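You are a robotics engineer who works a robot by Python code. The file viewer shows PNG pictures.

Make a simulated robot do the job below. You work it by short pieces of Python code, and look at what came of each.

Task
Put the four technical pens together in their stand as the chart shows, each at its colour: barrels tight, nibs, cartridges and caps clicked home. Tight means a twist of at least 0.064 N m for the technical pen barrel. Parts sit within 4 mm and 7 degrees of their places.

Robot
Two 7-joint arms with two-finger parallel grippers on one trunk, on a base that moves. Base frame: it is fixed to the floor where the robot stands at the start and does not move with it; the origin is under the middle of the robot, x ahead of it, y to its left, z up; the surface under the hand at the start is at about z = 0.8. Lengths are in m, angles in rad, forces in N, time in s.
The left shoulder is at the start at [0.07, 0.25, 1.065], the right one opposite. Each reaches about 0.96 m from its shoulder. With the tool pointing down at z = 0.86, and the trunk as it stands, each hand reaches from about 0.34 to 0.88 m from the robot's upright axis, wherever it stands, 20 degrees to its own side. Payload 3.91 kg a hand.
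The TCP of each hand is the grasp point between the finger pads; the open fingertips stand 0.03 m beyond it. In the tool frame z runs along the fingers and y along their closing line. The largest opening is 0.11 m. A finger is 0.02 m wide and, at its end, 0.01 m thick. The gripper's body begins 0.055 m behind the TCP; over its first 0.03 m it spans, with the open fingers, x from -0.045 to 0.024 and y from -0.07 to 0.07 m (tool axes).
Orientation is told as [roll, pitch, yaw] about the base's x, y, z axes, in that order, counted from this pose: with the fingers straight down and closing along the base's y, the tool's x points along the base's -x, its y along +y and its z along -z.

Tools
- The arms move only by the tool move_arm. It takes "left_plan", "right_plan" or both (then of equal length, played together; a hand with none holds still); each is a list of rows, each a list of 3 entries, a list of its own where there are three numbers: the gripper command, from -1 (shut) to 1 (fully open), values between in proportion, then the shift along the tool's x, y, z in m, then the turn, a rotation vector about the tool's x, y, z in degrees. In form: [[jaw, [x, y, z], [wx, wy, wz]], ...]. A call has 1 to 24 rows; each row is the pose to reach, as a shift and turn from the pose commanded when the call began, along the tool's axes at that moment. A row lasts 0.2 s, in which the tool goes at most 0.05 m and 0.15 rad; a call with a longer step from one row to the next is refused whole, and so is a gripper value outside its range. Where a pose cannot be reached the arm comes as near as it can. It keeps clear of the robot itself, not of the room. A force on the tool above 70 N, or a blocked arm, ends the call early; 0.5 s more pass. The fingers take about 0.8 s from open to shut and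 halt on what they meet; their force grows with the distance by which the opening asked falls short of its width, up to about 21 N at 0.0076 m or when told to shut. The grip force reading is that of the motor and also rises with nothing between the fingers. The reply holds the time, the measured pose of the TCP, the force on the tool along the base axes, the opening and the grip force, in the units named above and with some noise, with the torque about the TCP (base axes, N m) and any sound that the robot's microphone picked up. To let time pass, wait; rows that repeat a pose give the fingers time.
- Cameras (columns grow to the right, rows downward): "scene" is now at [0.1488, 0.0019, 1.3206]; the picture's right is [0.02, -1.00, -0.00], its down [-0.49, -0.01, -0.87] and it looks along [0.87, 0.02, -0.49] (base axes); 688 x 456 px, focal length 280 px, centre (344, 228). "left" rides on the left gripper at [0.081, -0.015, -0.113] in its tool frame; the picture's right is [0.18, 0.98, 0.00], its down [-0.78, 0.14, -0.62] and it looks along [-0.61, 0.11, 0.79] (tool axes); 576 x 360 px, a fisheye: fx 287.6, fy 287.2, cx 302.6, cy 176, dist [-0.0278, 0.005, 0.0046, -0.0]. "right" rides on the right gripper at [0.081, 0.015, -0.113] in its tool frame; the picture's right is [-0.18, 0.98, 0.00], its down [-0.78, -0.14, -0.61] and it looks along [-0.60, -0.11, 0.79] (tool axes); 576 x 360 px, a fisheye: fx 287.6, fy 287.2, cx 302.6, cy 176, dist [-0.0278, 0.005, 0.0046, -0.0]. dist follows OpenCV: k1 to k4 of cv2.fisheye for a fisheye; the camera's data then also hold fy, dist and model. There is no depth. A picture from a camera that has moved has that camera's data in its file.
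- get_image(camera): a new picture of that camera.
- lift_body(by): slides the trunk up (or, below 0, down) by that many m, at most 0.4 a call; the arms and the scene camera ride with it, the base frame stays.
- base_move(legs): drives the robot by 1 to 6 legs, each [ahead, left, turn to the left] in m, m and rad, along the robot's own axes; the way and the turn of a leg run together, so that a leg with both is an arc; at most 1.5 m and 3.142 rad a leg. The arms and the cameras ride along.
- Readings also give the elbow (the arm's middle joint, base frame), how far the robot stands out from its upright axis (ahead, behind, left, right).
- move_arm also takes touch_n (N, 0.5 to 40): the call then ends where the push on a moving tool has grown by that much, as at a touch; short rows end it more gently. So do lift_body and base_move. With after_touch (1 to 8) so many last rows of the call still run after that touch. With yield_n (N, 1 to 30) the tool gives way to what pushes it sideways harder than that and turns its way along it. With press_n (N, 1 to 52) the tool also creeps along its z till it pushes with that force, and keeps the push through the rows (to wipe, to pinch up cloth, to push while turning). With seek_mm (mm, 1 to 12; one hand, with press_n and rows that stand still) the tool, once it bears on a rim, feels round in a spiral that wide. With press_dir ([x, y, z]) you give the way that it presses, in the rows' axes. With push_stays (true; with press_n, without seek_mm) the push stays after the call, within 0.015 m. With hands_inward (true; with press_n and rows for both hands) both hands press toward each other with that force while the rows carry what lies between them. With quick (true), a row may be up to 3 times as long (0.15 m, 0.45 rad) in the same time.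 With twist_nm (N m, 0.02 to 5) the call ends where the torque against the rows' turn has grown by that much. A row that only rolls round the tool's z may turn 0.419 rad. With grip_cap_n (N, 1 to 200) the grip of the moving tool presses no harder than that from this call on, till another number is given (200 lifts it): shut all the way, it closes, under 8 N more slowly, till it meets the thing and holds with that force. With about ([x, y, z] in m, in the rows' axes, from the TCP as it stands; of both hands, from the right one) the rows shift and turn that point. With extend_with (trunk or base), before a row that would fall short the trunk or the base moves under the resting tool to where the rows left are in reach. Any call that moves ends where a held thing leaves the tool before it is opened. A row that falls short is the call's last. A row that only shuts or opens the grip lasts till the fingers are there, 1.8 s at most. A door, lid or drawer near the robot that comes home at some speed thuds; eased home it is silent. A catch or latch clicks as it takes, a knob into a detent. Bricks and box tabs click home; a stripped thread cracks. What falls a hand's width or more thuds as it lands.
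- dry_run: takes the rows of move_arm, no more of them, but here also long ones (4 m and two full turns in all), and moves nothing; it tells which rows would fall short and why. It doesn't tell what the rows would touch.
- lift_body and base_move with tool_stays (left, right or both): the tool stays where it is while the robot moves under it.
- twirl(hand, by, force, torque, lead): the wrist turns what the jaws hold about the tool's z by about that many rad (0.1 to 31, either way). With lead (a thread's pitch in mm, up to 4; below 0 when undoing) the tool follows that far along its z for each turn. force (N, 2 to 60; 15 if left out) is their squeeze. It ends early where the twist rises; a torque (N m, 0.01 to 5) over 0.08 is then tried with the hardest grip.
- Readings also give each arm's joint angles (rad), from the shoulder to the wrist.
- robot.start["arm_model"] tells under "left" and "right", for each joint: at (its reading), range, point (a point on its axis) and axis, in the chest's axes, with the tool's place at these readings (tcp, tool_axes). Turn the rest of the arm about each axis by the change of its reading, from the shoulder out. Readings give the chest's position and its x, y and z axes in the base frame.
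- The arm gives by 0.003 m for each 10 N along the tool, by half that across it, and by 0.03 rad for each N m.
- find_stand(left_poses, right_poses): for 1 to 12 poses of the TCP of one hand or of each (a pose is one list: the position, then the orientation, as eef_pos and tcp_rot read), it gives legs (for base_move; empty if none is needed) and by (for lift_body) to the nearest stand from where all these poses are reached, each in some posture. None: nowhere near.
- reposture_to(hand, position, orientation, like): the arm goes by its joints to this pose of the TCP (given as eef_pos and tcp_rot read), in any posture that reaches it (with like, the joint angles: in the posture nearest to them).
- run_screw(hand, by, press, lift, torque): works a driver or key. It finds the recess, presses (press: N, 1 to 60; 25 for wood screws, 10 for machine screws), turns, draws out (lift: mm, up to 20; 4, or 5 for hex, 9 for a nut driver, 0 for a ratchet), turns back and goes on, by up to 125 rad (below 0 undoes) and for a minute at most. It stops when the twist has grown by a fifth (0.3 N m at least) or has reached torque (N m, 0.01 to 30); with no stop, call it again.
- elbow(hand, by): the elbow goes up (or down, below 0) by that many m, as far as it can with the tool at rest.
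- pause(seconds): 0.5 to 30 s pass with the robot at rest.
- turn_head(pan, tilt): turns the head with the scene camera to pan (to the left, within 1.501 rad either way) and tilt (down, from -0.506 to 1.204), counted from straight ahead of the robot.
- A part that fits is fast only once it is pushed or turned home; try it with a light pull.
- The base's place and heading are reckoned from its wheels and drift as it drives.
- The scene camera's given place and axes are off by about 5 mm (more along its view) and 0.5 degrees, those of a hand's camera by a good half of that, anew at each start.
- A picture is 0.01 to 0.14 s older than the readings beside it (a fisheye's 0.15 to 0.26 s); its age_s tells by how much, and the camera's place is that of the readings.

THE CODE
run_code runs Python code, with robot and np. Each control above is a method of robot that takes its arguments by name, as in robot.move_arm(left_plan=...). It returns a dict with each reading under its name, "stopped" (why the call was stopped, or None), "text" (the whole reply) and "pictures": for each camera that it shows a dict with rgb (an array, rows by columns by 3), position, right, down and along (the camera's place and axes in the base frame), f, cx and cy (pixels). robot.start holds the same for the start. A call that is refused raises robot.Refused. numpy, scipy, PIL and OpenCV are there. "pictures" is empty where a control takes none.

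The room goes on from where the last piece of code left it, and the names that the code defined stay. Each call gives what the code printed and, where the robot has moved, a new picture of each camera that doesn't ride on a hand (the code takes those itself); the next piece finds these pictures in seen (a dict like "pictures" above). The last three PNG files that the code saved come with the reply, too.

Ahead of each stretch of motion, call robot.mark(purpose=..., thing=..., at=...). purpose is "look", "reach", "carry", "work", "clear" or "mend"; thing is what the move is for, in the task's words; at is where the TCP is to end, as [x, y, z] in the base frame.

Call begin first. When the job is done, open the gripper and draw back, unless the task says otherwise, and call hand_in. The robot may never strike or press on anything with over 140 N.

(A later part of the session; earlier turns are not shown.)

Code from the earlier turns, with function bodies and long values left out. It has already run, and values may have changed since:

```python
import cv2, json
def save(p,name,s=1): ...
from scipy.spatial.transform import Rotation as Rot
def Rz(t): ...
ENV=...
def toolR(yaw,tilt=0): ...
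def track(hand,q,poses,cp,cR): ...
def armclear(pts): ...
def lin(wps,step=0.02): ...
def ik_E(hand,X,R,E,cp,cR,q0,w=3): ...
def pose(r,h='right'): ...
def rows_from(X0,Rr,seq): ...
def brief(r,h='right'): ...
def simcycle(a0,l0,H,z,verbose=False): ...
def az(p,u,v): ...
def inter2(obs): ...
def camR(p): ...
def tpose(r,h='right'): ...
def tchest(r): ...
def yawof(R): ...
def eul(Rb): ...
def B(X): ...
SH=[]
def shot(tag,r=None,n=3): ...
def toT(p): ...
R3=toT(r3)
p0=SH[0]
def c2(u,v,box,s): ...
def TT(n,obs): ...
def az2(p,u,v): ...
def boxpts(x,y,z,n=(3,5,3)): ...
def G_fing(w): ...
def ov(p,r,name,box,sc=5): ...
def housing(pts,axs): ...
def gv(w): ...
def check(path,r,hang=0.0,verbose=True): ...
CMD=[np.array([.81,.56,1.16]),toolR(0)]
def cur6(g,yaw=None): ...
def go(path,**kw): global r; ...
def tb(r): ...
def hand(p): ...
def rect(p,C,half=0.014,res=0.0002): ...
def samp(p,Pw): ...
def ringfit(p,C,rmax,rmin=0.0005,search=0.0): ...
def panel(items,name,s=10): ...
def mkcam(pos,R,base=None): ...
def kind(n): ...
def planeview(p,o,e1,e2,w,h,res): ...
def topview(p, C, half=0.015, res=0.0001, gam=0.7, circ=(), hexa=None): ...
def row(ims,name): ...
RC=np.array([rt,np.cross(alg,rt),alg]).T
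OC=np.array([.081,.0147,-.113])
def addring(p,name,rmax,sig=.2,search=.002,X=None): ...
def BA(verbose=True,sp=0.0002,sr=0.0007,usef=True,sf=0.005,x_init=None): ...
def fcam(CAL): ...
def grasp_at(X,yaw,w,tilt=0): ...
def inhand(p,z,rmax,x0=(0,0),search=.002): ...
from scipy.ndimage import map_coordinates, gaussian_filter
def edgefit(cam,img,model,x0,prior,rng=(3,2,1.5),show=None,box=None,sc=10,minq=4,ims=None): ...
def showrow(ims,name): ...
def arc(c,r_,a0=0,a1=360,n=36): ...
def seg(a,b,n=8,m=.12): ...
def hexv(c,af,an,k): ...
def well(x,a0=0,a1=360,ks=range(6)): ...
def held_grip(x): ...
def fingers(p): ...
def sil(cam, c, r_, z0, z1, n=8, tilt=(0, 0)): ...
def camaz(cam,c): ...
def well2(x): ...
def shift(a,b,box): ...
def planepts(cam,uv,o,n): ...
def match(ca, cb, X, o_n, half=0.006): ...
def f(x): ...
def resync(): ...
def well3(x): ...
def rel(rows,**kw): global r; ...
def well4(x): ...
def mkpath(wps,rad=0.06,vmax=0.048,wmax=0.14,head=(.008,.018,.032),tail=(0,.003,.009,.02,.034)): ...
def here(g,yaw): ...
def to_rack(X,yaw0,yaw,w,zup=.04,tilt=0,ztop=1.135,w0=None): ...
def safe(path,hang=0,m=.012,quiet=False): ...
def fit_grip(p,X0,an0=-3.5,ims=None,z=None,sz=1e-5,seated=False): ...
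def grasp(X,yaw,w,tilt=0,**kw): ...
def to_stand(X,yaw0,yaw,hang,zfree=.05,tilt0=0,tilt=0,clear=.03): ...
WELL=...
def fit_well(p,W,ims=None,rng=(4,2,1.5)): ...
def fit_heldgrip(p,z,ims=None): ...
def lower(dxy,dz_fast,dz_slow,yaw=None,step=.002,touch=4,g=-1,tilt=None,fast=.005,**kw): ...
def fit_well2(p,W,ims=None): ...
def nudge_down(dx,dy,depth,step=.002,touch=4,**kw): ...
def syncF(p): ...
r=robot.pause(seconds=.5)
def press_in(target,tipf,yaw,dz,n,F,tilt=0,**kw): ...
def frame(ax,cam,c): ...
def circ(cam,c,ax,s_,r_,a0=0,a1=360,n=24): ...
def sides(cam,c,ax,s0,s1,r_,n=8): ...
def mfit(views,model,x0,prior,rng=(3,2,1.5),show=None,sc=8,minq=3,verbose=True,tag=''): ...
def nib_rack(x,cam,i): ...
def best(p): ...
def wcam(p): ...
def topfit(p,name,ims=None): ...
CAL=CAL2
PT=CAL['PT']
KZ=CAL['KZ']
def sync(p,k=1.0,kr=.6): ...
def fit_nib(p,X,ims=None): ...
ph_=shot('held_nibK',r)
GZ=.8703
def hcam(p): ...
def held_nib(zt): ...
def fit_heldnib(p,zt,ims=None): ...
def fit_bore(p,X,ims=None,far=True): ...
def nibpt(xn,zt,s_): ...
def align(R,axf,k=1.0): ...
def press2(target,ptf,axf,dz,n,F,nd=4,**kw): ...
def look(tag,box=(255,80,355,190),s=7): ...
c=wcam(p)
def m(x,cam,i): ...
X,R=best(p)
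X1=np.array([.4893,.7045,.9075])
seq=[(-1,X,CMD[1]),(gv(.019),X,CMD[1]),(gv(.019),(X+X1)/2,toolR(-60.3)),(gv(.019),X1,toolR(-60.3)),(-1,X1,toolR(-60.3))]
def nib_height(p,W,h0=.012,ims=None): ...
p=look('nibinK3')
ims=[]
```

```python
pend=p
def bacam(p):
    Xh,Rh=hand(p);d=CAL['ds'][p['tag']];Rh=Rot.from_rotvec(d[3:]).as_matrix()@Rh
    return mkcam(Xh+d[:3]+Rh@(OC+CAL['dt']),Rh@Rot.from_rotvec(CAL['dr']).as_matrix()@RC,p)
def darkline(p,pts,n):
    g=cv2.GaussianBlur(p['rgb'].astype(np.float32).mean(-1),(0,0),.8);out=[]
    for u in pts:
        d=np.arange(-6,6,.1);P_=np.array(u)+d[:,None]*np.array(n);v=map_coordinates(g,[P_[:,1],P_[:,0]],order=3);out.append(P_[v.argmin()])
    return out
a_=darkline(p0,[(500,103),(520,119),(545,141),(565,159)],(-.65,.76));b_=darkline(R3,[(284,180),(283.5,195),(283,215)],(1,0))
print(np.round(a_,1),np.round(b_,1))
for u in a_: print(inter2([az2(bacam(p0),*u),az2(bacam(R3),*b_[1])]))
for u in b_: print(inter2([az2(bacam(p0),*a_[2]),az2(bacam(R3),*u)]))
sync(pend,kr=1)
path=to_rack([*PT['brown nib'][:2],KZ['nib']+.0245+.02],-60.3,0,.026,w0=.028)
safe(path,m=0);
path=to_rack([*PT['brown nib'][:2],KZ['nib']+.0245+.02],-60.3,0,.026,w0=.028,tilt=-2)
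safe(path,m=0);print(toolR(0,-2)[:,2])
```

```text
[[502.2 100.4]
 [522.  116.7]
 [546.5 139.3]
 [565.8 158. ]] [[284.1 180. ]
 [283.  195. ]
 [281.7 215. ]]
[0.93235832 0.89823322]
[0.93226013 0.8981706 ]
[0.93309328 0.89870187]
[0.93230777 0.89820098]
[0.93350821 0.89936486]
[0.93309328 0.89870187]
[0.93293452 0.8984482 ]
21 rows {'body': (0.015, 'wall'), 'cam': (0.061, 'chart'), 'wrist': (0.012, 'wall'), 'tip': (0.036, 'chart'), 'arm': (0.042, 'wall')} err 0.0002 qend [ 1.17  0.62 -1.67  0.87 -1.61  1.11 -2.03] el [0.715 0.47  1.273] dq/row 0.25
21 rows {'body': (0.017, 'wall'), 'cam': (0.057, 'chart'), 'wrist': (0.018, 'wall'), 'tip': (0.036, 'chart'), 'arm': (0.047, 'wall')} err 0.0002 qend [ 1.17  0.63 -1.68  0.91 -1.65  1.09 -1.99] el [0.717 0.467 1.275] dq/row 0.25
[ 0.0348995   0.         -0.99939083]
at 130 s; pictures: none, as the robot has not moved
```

```python
ENV.update(wall=.932,lwall=.895)
def pre_pose(top,yaw,tilt,zf,up=.02,xf=0):
    R=toolR(yaw,tilt);return np.array(top)-R@[xf,0,zf]+[0,0,up]
TL_=-4.5
Xp=pre_pose(PT['brown nib'],0,TL_,.0245,xf=-.002)
path=to_rack(Xp,-60.3,0,.026,w0=.028,tilt=TL_)
robot.mark(purpose="reach",thing="brown nib",at=B(Xp-[0,0,.02]))
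go(safe(path,m=.012))
p=shot('pre_nibN',r);save(p,'right.png',2);X,R=best(p);print(X.round(4),R[:2,2].round(4),Xp)
ims=[];x=fit_nib(p,PT['brown nib'],ims);showrow(ims,'a.png')
```

```text
21 rows {'body': (0.016, 'wall'), 'cam': (0.048, 'chart'), 'wrist': (0.022, 'wall'), 'tip': (0.036, 'chart'), 'arm': (0.048, 'wall')} err 0.0002 qend [ 1.18  0.65 -1.71  0.96 -1.71  1.06 -1.92] el [0.719 0.462 1.277] dq/row 0.24
t 135.2 stop None pos [0.8758 0.7561 0.9147] yaw -0.2 z-ax [ 0.079 -0.001] F [ 0.   0.1 -0.1] T [-0.01 -0.01  0.01] w 0.0268 gf 0.1 q [1.166, 0.663, -1.681, 0.988, -1.735, 1.07, -1.899] el [0.721 0.454 1.277] cz 1.4077
[0.8764 0.7568 0.9158] [ 0.0794 -0.0008] [0.87574135 0.75754741 0.91593651]
 [880.16 757.75 871.67  -6.67   0.24   5.97   9.53   4.49   2.22   5.98] +- [ 0.07  0.04  0.01 13.25  3.73  0.04  0.24  0.06  0.06  0.19] err 0.21 70
at 135 s; pictures: scene, right.png, a.png
```

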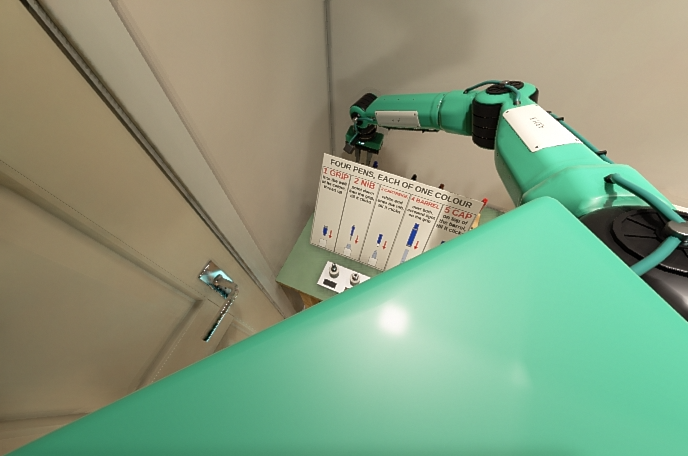

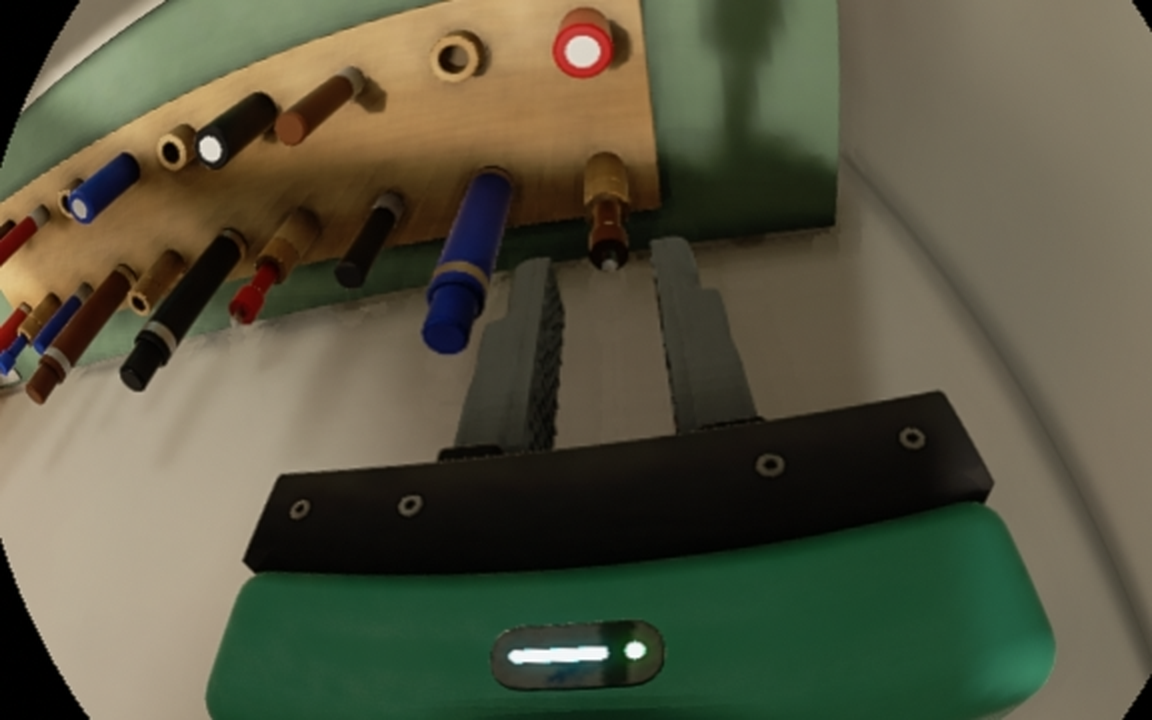

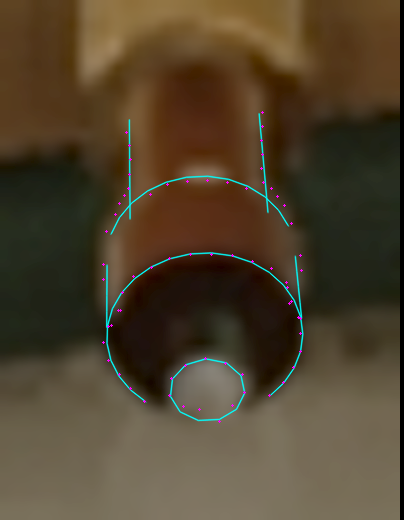

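```python
def take_nib(col,p,x,tilt,xf):
    global ph_
    sync(p);top=np.array([x[0],x[1],KZ['nib']])
    grasp(pre_pose(top,0,tilt,.0245,up=0,xf=xf),0,.026,tilt)
    assert .009<r['right_gripper_width']<.012
    ph_=shot('held_nib'+col,r);X,R=best(ph_);tf=R.T@(top-X);print('collar top in fingers',tf.round(4));return tf
def carry_nib(col,tf,tilt):
    Xt=np.r_[WELL[col][:2],GZ+.008+.064]-toolR(-60.5,tilt)@[tf[0],0,tf[2]]
    path=to_stand(Xt,0,-60.5,.089,zfree=.065,clear=.025,tilt0=tilt,tilt=tilt)
    robot.mark(purpose="carry",thing=col+" nib",at=B([*WELL[col][:2],GZ+.034]))
    go(safe(path,.089))
    p=shot('pre_nibin'+col,r);save(p,'right.png',2);print(best(p)[0].round(4),best(p)[1][:2,2].round(4),Xt.round(4));return p
def fit_heldnib(p,tf,tilt,ims=None):
    return mfit([hcam(p)],held_nib(tf[2]),[tf[0],0,-np.radians(tilt),0,.0402,.004],[.002,.0005,.04,.02,.0003,.0002],rng=(5,3,2,1.5),show=ims,sc=10,tag='nib')
tf=take_nib('brown',p,x,TL_,-.002)
p=carry_nib('brown',tf,TL_)
ims=[];xn=fit_heldnib(p,tf,TL_,ims);Gm=fit_bore(p,WELL['brown'],ims);showrow(ims,'a.png');zt=tf[2]
X,R=best(p);print('tip',X+R@nibpt(xn,zt,.064),'body end',X+R@nibpt(xn,zt,.04),'collar',X+R@nibpt(xn,zt,0),Gm)
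```

```text
t 136.8 stop None pos [0.876  0.7567 0.8942] yaw 0.2 z-ax [ 0.074 -0.002] F [0.2 0.3 0. ] T [-0.01 -0.06 -0.02] w 0.0106 gf 21.2 q [1.136, 0.63, -1.679, 0.925, -1.728, 1.044, -1.934] el [0.714 0.465 1.265] cz 1.4077
collar top in fingers [-0.002  -0.0004  0.0228]
22 rows {'body': (0.015, 'wall'), 'cam': (0.048, 'chart'), 'wrist': (0.022, 'wall'), 'tip': (0.033, 'chart'), 'arm': (0.048, 'wall')} err 0.0002 qend [ 1.07  0.79 -1.84  2.19 -2.21  1.38  0.28] el [0.721 0.396 1.264] dq/row 0.24
t 141.3 stop None pos [0.4842 0.6393 0.965 ] yaw -60.4 z-ax [ 0.034 -0.072] F [ 0.3 -0.4 -0.4] T [ 0.03  0.02 -0.03] w 0.0106 gf 20.9 q [1.098, 0.789, -1.862, 2.199, -2.206, 1.372, 0.297] el [0.722 0.398 1.267] cz 1.4058
[0.4859 0.64   0.9655] [ 0.0361 -0.0718] [0.4858 0.6406 0.9649]
nib [-1.29 -0.29 43.72  5.97 40.09  4.01] +- [0.07 0.07 5.03 2.36 0.29 0.04] err 0.22 73
bore [487.72 636.62   4.33   4.38] +- [0.05 0.06 0.05 0.05] err 0.11 58
tip [0.48832785 0.63507256 0.8787981 ] body end [0.48785287 0.63581441 0.9028053 ] collar [0.48706124 0.63705082 0.94281731] [0.487718   0.63662057 0.8703    ]
at 141 s; pictures: scene, right.png, a.png
```

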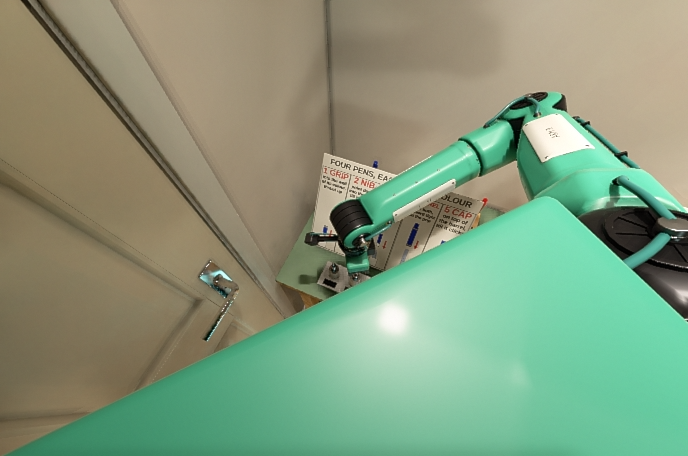

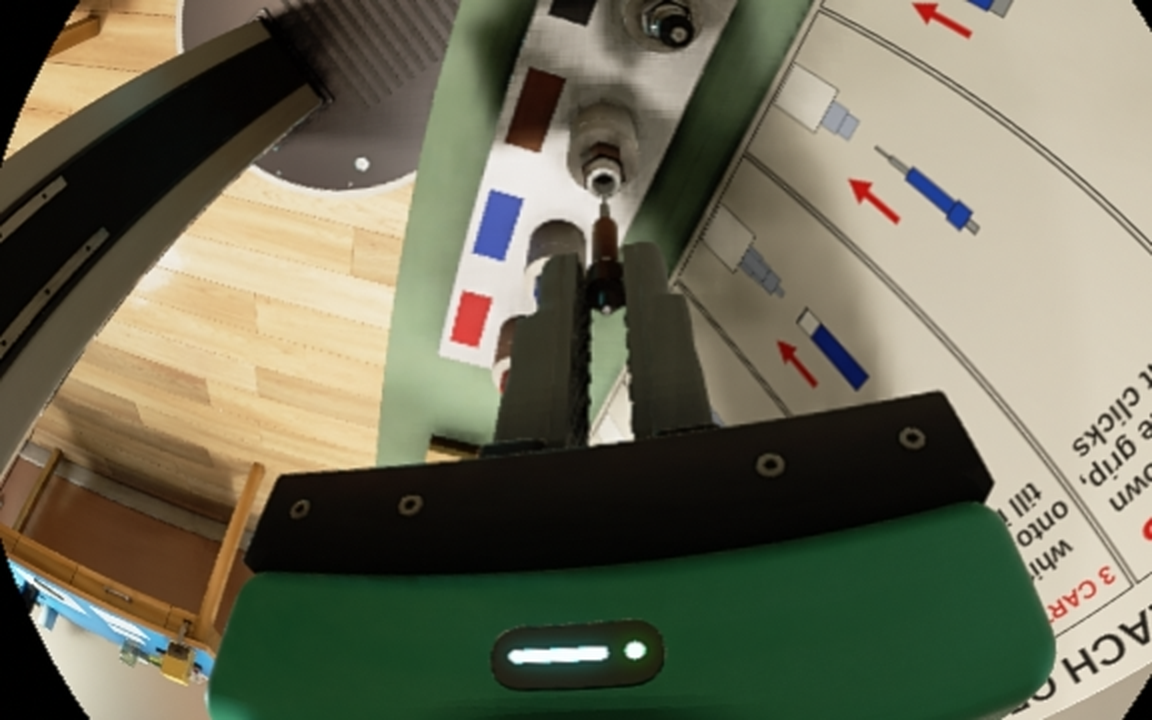

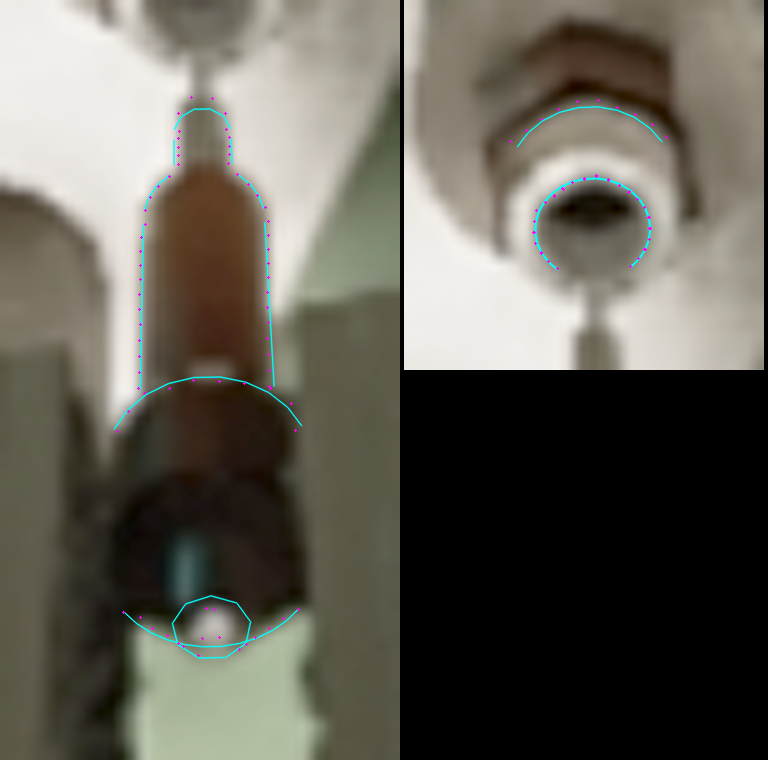

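```python
def insert(target,ptf,axf,zs,touch,**kw):
    R1=align(CMD[1],axf);X1=np.array(target)-R1@ptf;X1[2]=CMD[0][2]
    seq=[(-1,X1-[0,0,z],R1) for z in zs]
    out=rel(rows_from(CMD[0],CMD[1],seq),touch_n=touch,**kw);CMD[0]=seq[-1][1];CMD[1]=R1;return out
def steps(*parts):
    z=0;out=[]
    for end,st in parts:
        n=int(np.ceil((end-z)/st-1e-9));out+=list(np.linspace(z,end,n+1)[1:]);z=end
    return out
def push(F,n=6):
    d=CMD[1].T@[0,0,-1.];return rel([[-1,[0,0,0],[0,0,0]]]*n,press_n=F,press_dir=[float(v) for v in d])
def put_nib(col,p,xn,zt,Gm):
    sync(p,kr=.7);axf=np.array([xn[2]+.028,xn[3]*.5,1]);ptf=np.array([xn[0]+.04*axf[0],xn[1]+.04*xn[3],zt+.04])
    h=(CMD[0]+CMD[1]@ptf)[2]-GZ;print('gap',h,'shift',(Gm-CMD[0]-CMD[1]@ptf)[:2])
    robot.mark(purpose="work",thing=col+" nib into its grip till it clicks",at=B([*WELL[col][:2],GZ+.034]))
    return insert(Gm,ptf,axf,steps((.003,.003),(h-.002,.005),(h+.005,.002),(h+.025,.005),(h+.036,.002)),10)
put_nib('brown',p,xn,zt,Gm)
p=look('nibinN');ims=[];nib_height(p,WELL['brown'],.010,ims);showrow(ims,'b.png')
```

```text
gap 0.032413278818537394 shift [ 0.00036794 -0.00023064]
t 146.2 stop stopped in row 21 (right hand): the force on the tool changed by as much as was asked; the commanded pose now lies on the row's line, as far along as the tool got pos [0.4867 0.6399 0.9031] yaw -60.5 z-ax [ 0.032 -0.06 ] F [-0.8 -0.1  2. ] T [-0.    0.02  0.01] w 0.0106 gf 21.5 q [1.018, 0.754, -1.909, 2.072, -2.297, 1.265, 0.279] el [0.714 0.403 1.24 ] cz 1.4052
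   >> heard: snap
   >> stopped in row 21 (right hand): the force on the tool changed by as much as was asked; the commanded pose now lies on the row's line, as far along as the tool got
fingers [0.4872 0.6407 0.9032] [ 0.0324 -0.0615] yaw -60.5
height [488.44 638.17  10.07] +- [0.06 0.06 0.12] err 0.14 43
at 146 s; pictures: scene, a.png, b.png
```

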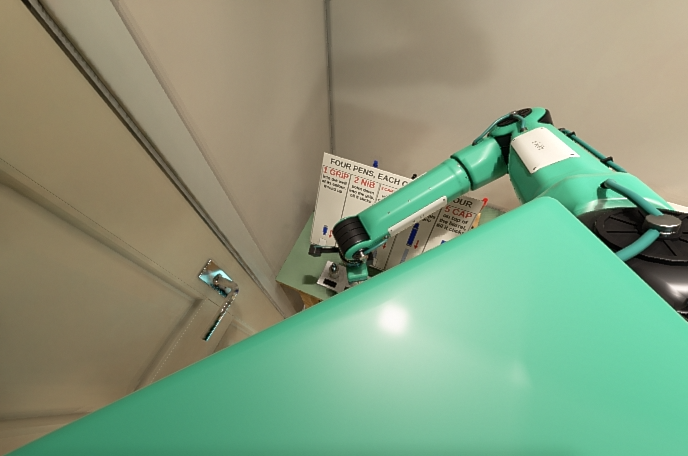

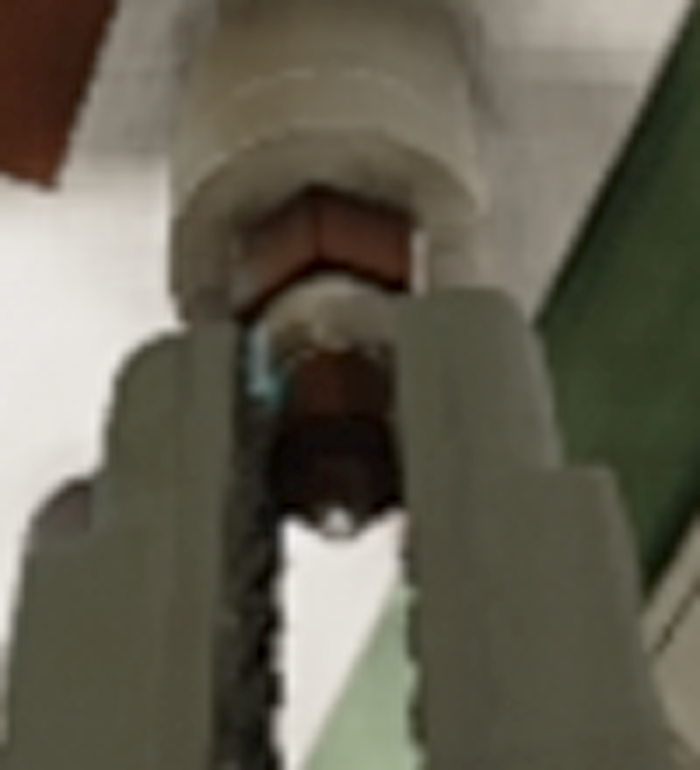

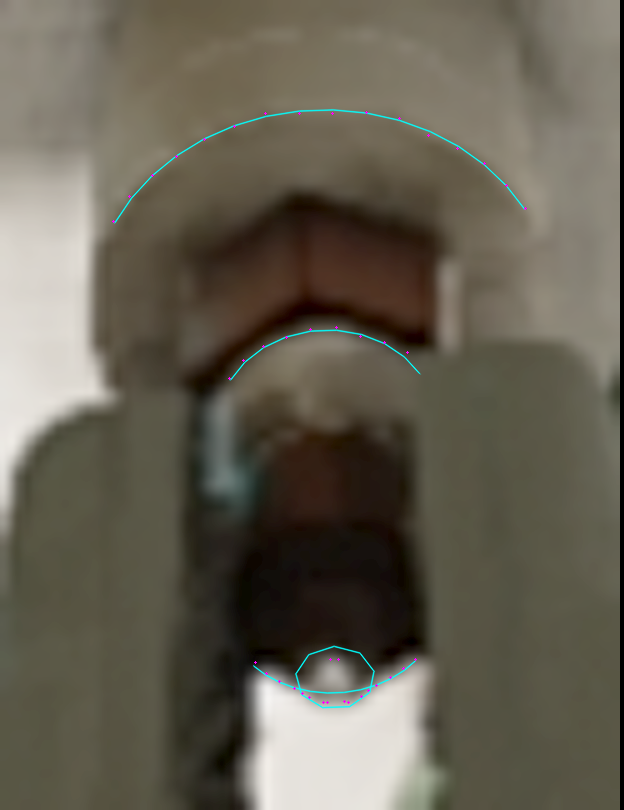

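```python
def tiltof(R):
    y=yawof(R);return np.degrees(np.arcsin(np.clip(-(Rz(np.radians(y)).T@R[:,2])[0],-1,1)))
def to_rack(X,yaw,w,zup=.04,tilt=0,ztop=1.135,w0=None):
    yaw0=yawof(CMD[1]);t0=tiltof(CMD[1]);c=[*CMD[0],yaw0,t0,gv(w0 or w)];g=gv(w);lm=max(c[1]*.5+X[1]*.5,X[1]) if X[1]>c[1] else c[1]*.5+X[1]*.5
    ac=.812 if X[0]<.84 else .84
    wps=[c,[c[0],c[1],c[2]+zup,yaw0,t0,c[5]],[.60,c[1]*.75+X[1]*.25,max(ztop-.03,c[2]+zup+.05),yaw0*.7+yaw*.3,t0*.5,g],[.71,lm,ztop+.01,yaw0*.3+yaw*.7,tilt*.3,g],[ac,X[1]*.9+.1*lm,ztop-.03,yaw,tilt,g],[X[0],X[1],X[2]+.06,yaw,tilt,g],[*X,yaw,tilt,g]]
    return np.vstack([c,mkpath(wps,rad=[.025,.1,.1,.1,.04],head=(.012,.028))])
def goto_nib(col,tilt,xf):
    Xp=pre_pose(PT[col+' nib'],0,tilt,.0245,xf=xf)
    path=to_rack(Xp,0,.026,w0=.028,tilt=tilt)
    robot.mark(purpose="reach",thing=col+" nib",at=B(Xp-[0,0,.02]))
    go(safe(path,m=.012))
    p=shot('pre_nib'+col,r);save(p,'right.png',2);X,R=best(p);print(X.round(4),R[:2,2].round(4),Xp.round(4))
    ims=[];x=fit_nib(p,PT[col+' nib'],ims);showrow(ims,'a.png');return p,x
sync(p,kr=.7)
p,x=goto_nib('blue',0,0)
```

```text
22 rows {'body': (0.028, 'wall'), 'cam': (0.045, 'chart'), 'wrist': (0.022, 'wall'), 'tip': (0.035, 'chart'), 'arm': (0.056, 'wall')} err 0.0002 qend [ 1.23  1.39 -2.02  1.49 -1.58  0.79 -2.19] el [0.692 0.188 1.367] dq/row 0.29
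t 150.7 stop None pos [0.8595 0.3892 0.9143] yaw 0.0 z-ax [ 0.001 -0.002] F [ 1.  -0.6 -0.3] T [0.   0.01 0.01] w 0.0265 gf 0.0 q [1.208, 1.396, -1.993, 1.504, -1.599, 0.789, -2.169] el [0.691 0.186 1.366] cz 1.4062
[0.8596 0.3898 0.9146] [ 0.0028 -0.0005] [0.8594 0.3906 0.9162]
 [859.64 390.87 871.67  10.51  14.94   5.86   9.99   3.72   2.27   6.06] +- [ 0.07  0.04  0.01 12.94  3.77  0.04  0.26  0.07  0.05  0.19] err 0.27 72
at 151 s; pictures: scene, right.png, a.png
```

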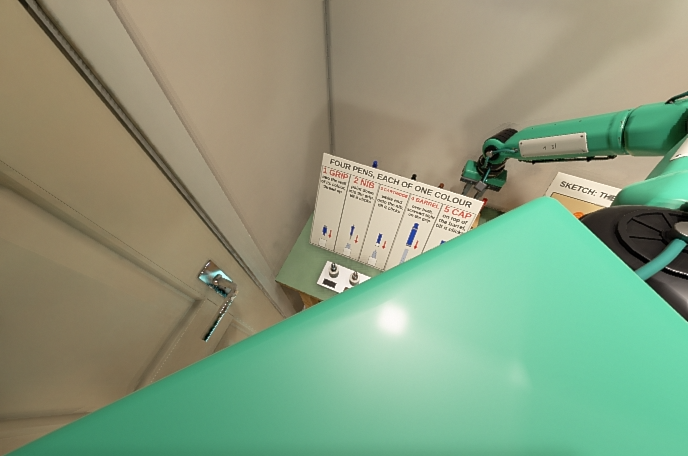

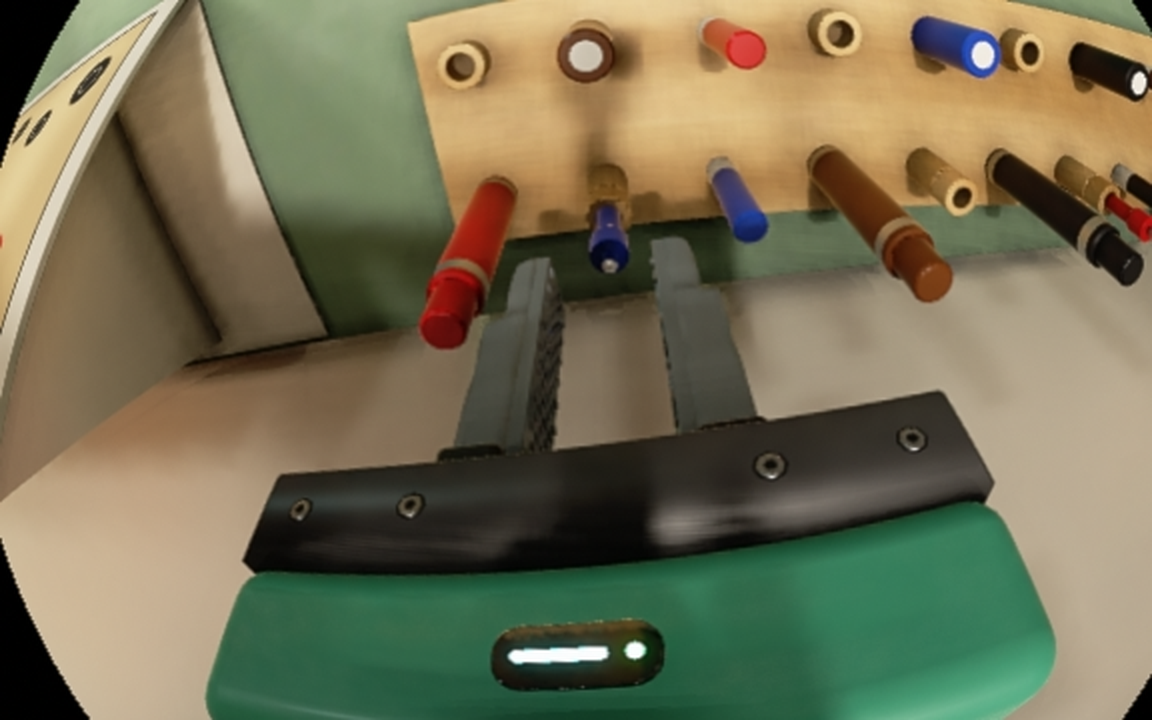

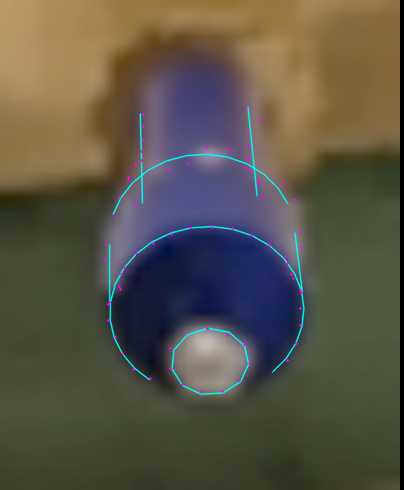

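```python
def fit_bore(p,X,ims=None):
    def m(x,cam,i):
        cc=[x[0],x[1],GZ];ax=[0,0,1]
        return [circ(cam,cc,ax,0,x[2],-140,140,24),circ(cam,cc,ax,0,x[2]+.0022,-140,140,24),circ(cam,cc,ax,-.009,.0067,-60,60,10)]
    x=mfit([wcam(p)],m,[X[0],X[1],.0043],[.002,.002,.0002],rng=(3,2,1.5),show=ims,sc=10,tag='bore');return np.array([x[0],x[1],GZ])
tf=take_nib('blue',p,x,0,0)
p=carry_nib('blue',tf,0)
ims=[];xn=fit_heldnib(p,tf,0,ims);Gm=fit_bore(p,WELL['blue'],ims);showrow(ims,'a.png');zt=tf[2]
X,R=best(p);print('body end',X+R@nibpt(xn,zt,.04),'collar',X+R@nibpt(xn,zt,0),Gm)
```

```text
t 152.3 stop None pos [0.86   0.39   0.8972] yaw 0.0 z-ax [-0.001 -0.001] F [0.4 0.5 0.3] T [-0.01 -0.01  0.03] w 0.0109 gf 21.2 q [1.173, 1.361, -1.998, 1.47, -1.585, 0.752, -2.173] el [0.697 0.195 1.357] cz 1.4062
collar top in fingers [0.0003 0.0003 0.0258]
22 rows {'body': (0.027, 'wall'), 'cam': (0.045, 'chart'), 'wrist': (0.022, 'wall'), 'tip': (0.034, 'chart'), 'arm': (0.055, 'wall')} err 0.0001 qend [ 1.06  1.   -1.93  2.34 -2.35  1.26  0.28] el [0.724 0.317 1.286] dq/row 0.29
t 156.8 stop None pos [0.4845 0.5711 0.9702] yaw -60.7 z-ax [-0.003 -0.002] F [ 0.5 -0.3 -1. ] T [-0.02  0.02  0.01] w 0.0109 gf 21.1 q [1.086, 0.991, -1.953, 2.356, -2.347, 1.255, 0.3] el [0.725 0.326 1.287] cz 1.4036
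[0.4852 0.5711 0.97  ] [-0.0031 -0.0025] [0.4868 0.5714 0.9681]
nib [ -0.63   0.15 -16.37 -27.23  40.09   3.89] +- [0.06 0.06 3.8  2.05 0.29 0.04] err 0.19 76
bore [486.68 571.4    4.45] +- [0.05 0.06 0.05] err 0.16 53
body end [0.48484755 0.56939463 0.90418569] collar [0.4855988  0.5705973  0.94418075] [0.48667602 0.57140267 0.8703    ]
at 157 s; pictures: scene, right.png, a.png
```

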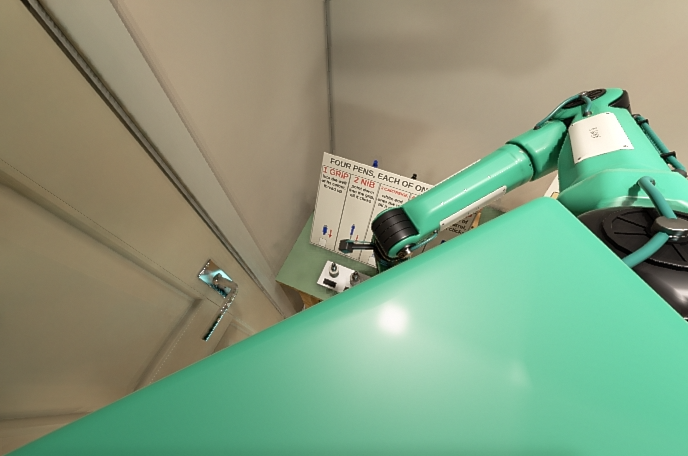

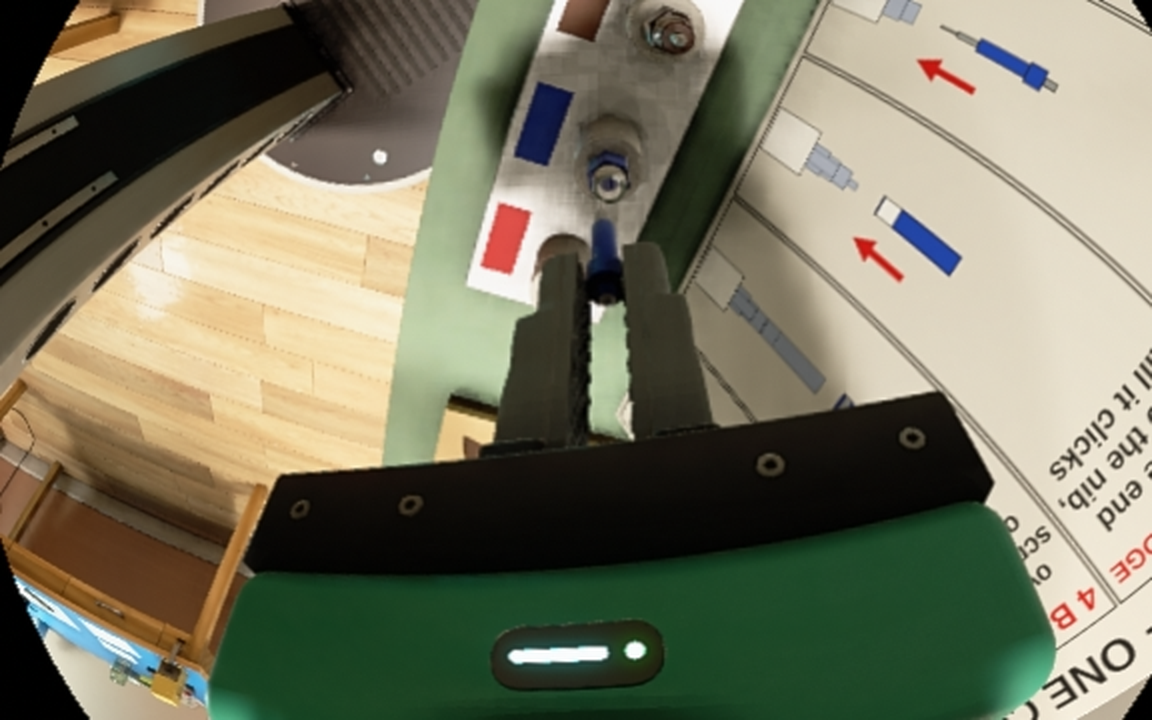

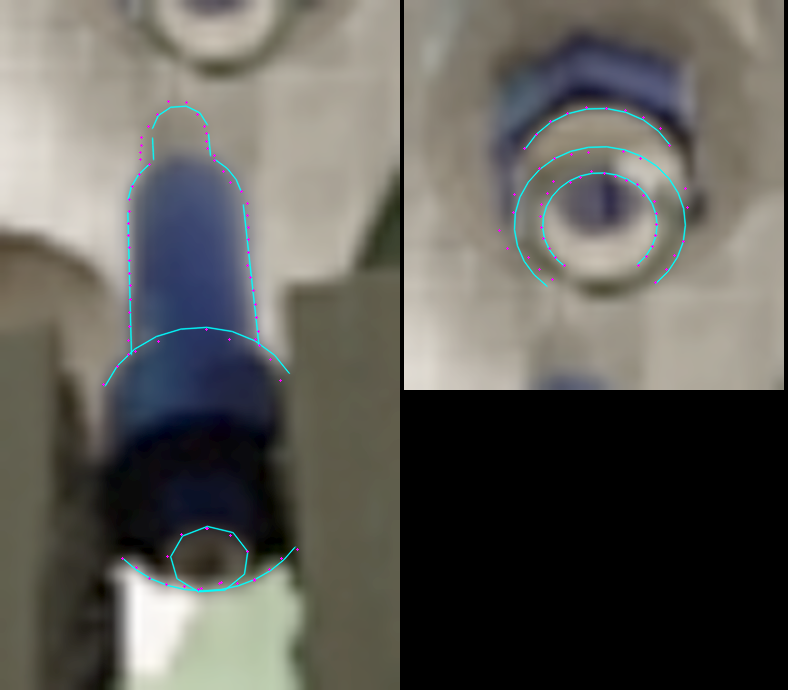

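```python
def put_nib(col,p,xn,zt,Gm):
    sync(p,kr=.7);axf=np.array([xn[2]+.026,xn[3]*.8,1]);ptf=np.array([xn[0]+.04*axf[0],xn[1]+.04*xn[3],zt+.04])
    h=(CMD[0]+CMD[1]@ptf)[2]-GZ;print('gap',h,'shift',(Gm-CMD[0]-CMD[1]@ptf)[:2])
    robot.mark(purpose="work",thing=col+" nib into its grip till it clicks",at=B([*WELL[col][:2],GZ+.034]))
    return insert(Gm,ptf,axf,steps((.003,.003),(h-.002,.005),(h+.005,.002),(h+.025,.005),(h+.037,.002)),10)
put_nib('blue',p,xn,zt,Gm)
p=look('nibinB');ims=[];nib_height(p,WELL['blue'],.010,ims);showrow(ims,'b.png')
```

```text
gap 0.03388361964046427 shift [0.00227673 0.00105346]
t 159.8 stop stopped in row 12 (right hand): the force on the tool changed by as much as was asked; the commanded pose now lies on the row's line, as far along as the tool got pos [0.4867 0.571  0.9333] yaw -60.5 z-ax [ 0.026 -0.   ] F [ 0.4 -0.6  0.1] T [-0.01  0.01  0.01] w 0.0109 gf 20.7 q [1.018, 0.955, -1.965, 2.283, -2.438, 1.234, 0.318] el [0.72  0.329 1.267] cz 1.4035
   >> stopped in row 12 (right hand): the force on the tool changed by as much as was asked; the commanded pose now lies on the row's line, as far along as the tool got
fingers [0.4863 0.5715 0.934 ] [ 0.028 -0.   ] yaw -60.6
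height [486.9  570.74   9.75] +- [0.1  0.08 0.28] err 0.31 32
at 160 s; pictures: scene, a.png, b.png
```

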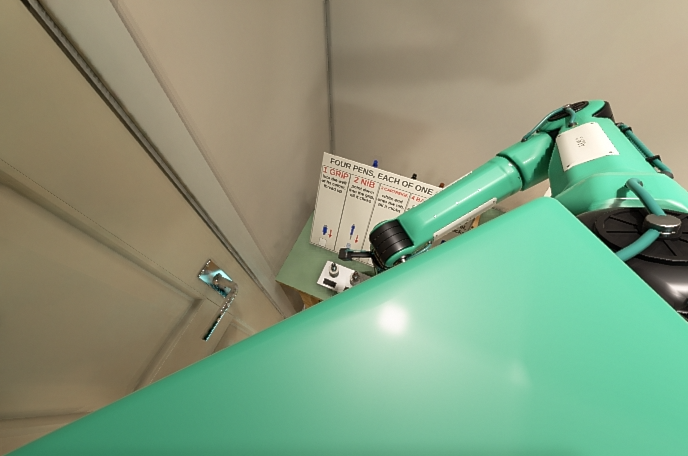

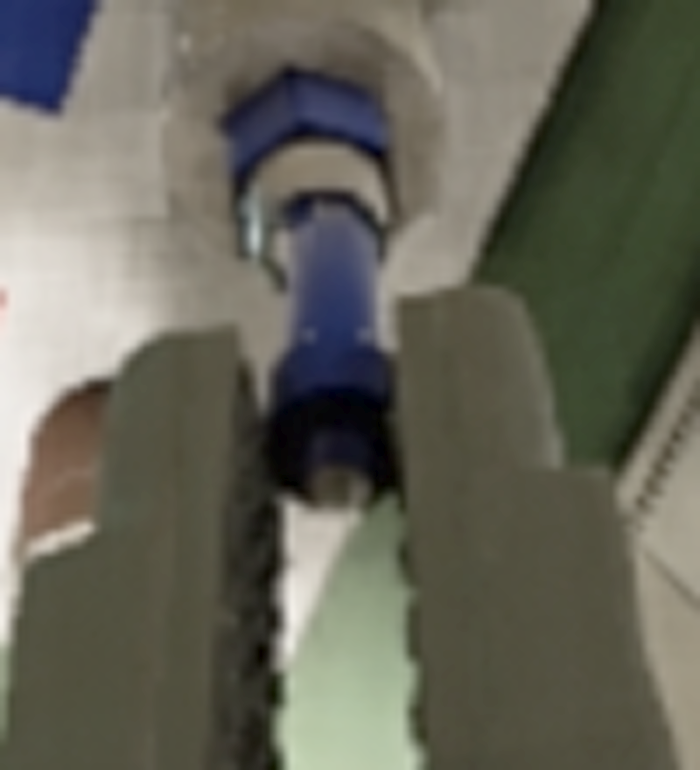

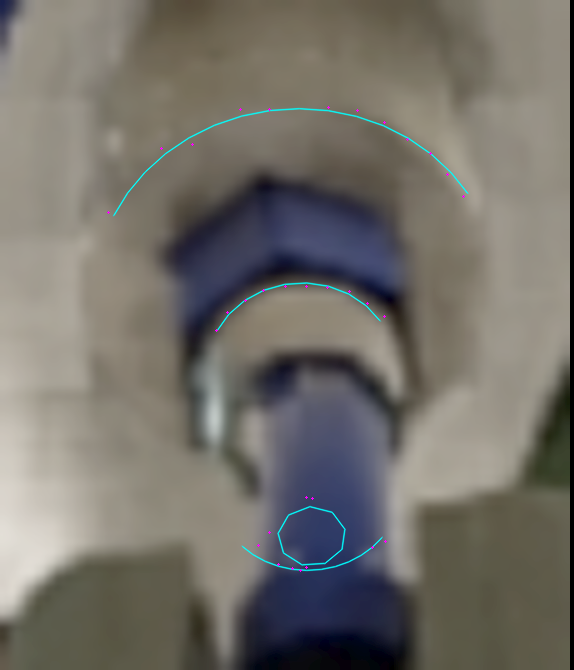

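```python
def fit_mouth(p,W,ims=None):
    # thread's foot and outline, hexagon's top edges
    def m(x,cam,i):
        cc=np.array([x[0],x[1],GZ]);ax=[0,0,1]
        return [circ(cam,cc,ax,-.009,.0067,-75,75,14),circ(cam,cc,ax,0,.0065,-75,75,14)]
    x=mfit([wcam(p)],m,[W[0],W[1]],[.002,.002],rng=(3,2,1.5),show=ims,sc=12,tag='mouth');return np.array([x[0],x[1],GZ])
ims=[];G2=fit_mouth(p,Gm,ims)
def m(x,cam,i):
    c=[x[0],x[1],zt];ax=[x[2],x[3],1]
    return [circ(cam,c,ax,0,.0059,125,235,12),circ(cam,c,ax,.0098,.0059,-65,65,10),circ(cam,c,ax,.038,.0039,-70,70,10)]+sides(cam,c,ax,.018,.036,.0039,12)
x2=mfit([hcam(p)],m,[xn[0],xn[1],0,-.01],[.002,.0005,.04,.03],rng=(3,2,1.5),show=ims,sc=12);showrow(ims,'a.png')
X,R=best(p);print(R.T@(G2-X),nibpt(x2,zt,.038))
```

```text
mouth [487.05 570.27] +- [0.08 0.07] err 0.26 28
 [-1.24  0.18 76.76 -7.43] +- [0.08 0.11 4.59 4.86] err 0.35 50
[-0.00056485 -0.00155794  0.06372153] [ 0.00167462 -0.0001034   0.06378621]
at 160 s; pictures: a.png
```

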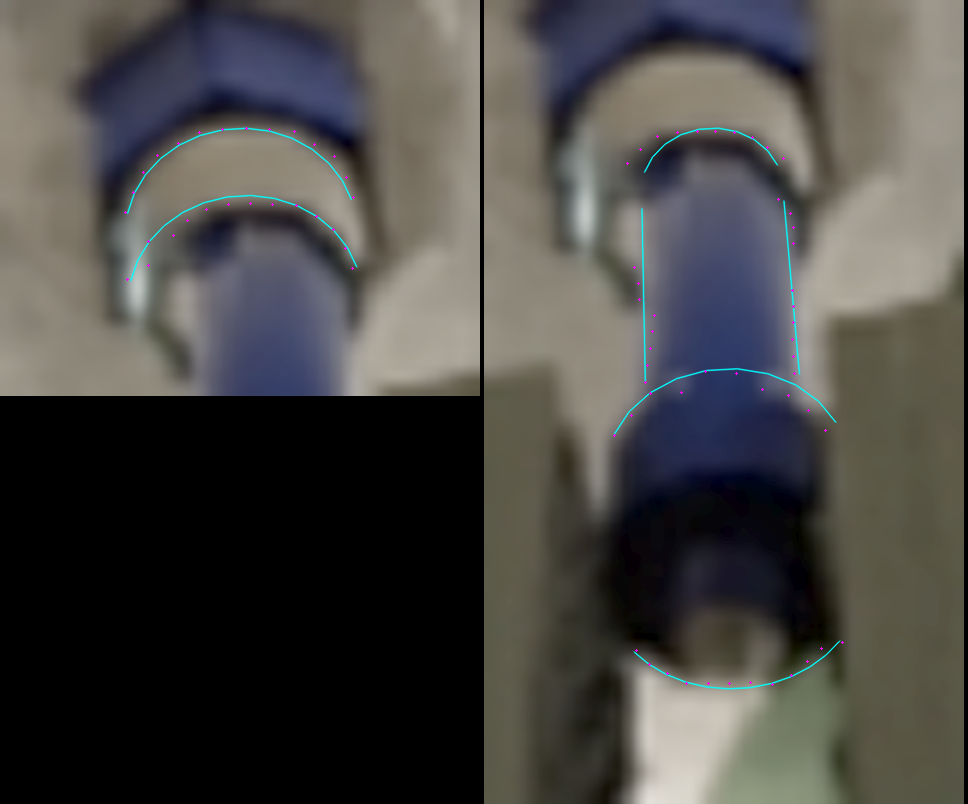

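```python
sync(p,kr=1);ptf=np.array([.0004,0,zt+.038]);axf=np.array([.015,-.003,1])
print('shift',(G2-CMD[0]-CMD[1]@ptf)[:2])
insert(G2,ptf,axf,[-.0015,-.0015]+steps((.005,.002),(.025,.005),(.037,.002)),10)
p=look('nibinB2');ims=[];nib_height(p,WELL['blue'],.010,ims);showrow(ims,'b.png')
```

```text
shift [-0.00088606 -0.00160487]
t 161.5 stop stopped in row 6 (right hand): the force on the tool changed by as much as was asked; the commanded pose now lies on the row's line, as far along as the tool got pos [0.487  0.5714 0.9335] yaw -60.6 z-ax [ 0.008 -0.004] F [-0.7 -0.1  0.1] T [ 0.05  0.1  -0.01] w 0.0109 gf 21.1 q [1.019, 0.962, -1.958, 2.278, -2.41, 1.22, 0.298] el [0.719 0.326 1.268] cz 1.4034
   >> stopped in row 6 (right hand): the force on the tool changed by as much as was asked; the commanded pose now lies on the row's line, as far along as the tool got
fingers [0.4876 0.572  0.9342] [ 0.0091 -0.0048] yaw -60.7
height [487.25 571.95  12.32] +- [0.11 0.09 0.31] err 0.35 34
at 162 s; pictures: scene, a.png, b.png
```

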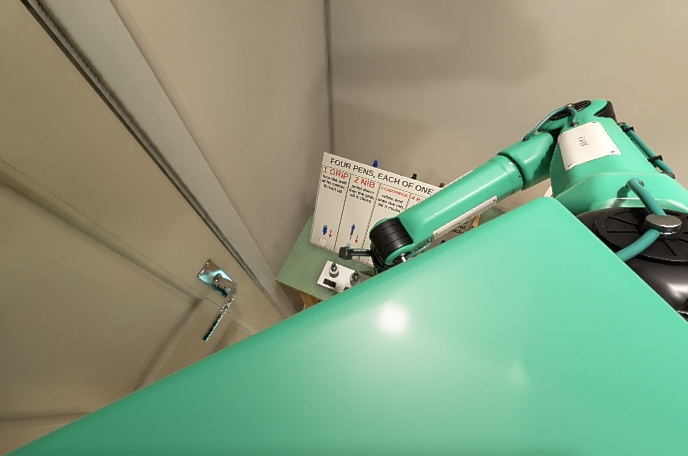

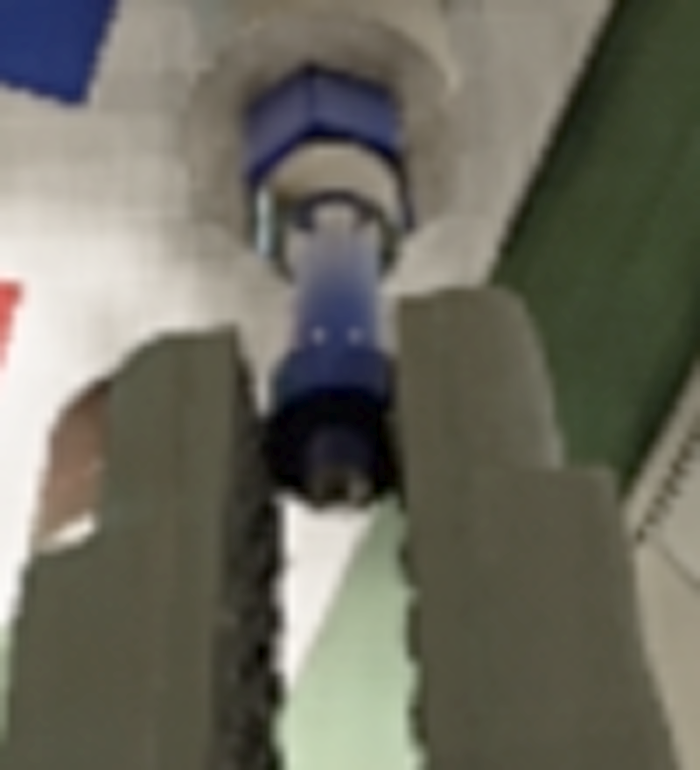

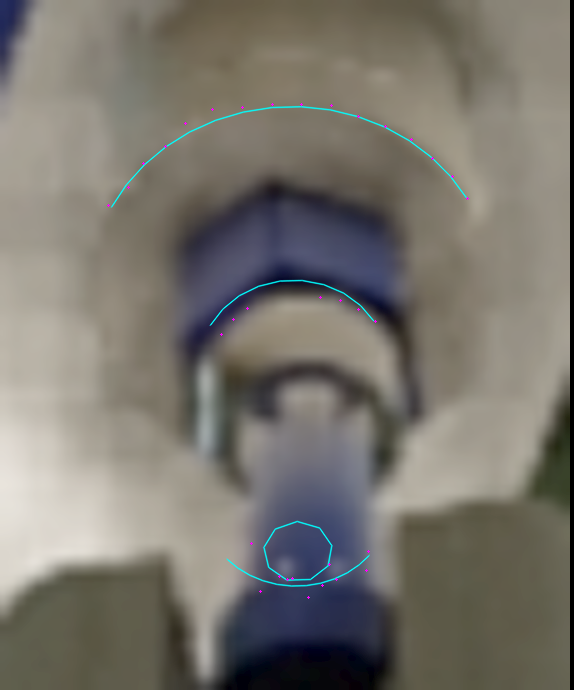

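```python
rel([[-1,[0,0,0],[0,0,0]]]*2,press_n=11,seek_mm=2.5)
p=look('nibinB3');ims=[];nib_height(p,WELL['blue'],.010,ims);showrow(ims,'b.png')
```

```text
t 170.0 stop stopped in row 2 (right hand): it sank and bears again, or is held from two sides; the commanded pose is now the measured one pos [0.4827 0.573  0.9155] yaw -60.7 z-ax [ 0.032 -0.018] F [0.2 0.7 2.8] T [-0.03 -0.01  0.01] w 0.0108 gf 20.9 q [0.979, 0.922, -1.958, 2.236, -2.452, 1.236, 0.319] el [0.717 0.338 1.255] cz 1.4035
   >> the right tool went since the first touch: [-0.0011, 0.0028, -0.0068]
   >> stopped in row 2 (right hand): it sank and bears again, or is held from two sides; the commanded pose is now the measured one
fingers [0.4834 0.5733 0.9157] [ 0.0336 -0.0184] yaw -60.7
height [486.36 571.29  11.82] +- [0.09 0.08 0.22] err 0.29 41
at 170 s; pictures: scene, a.png, b.png
```

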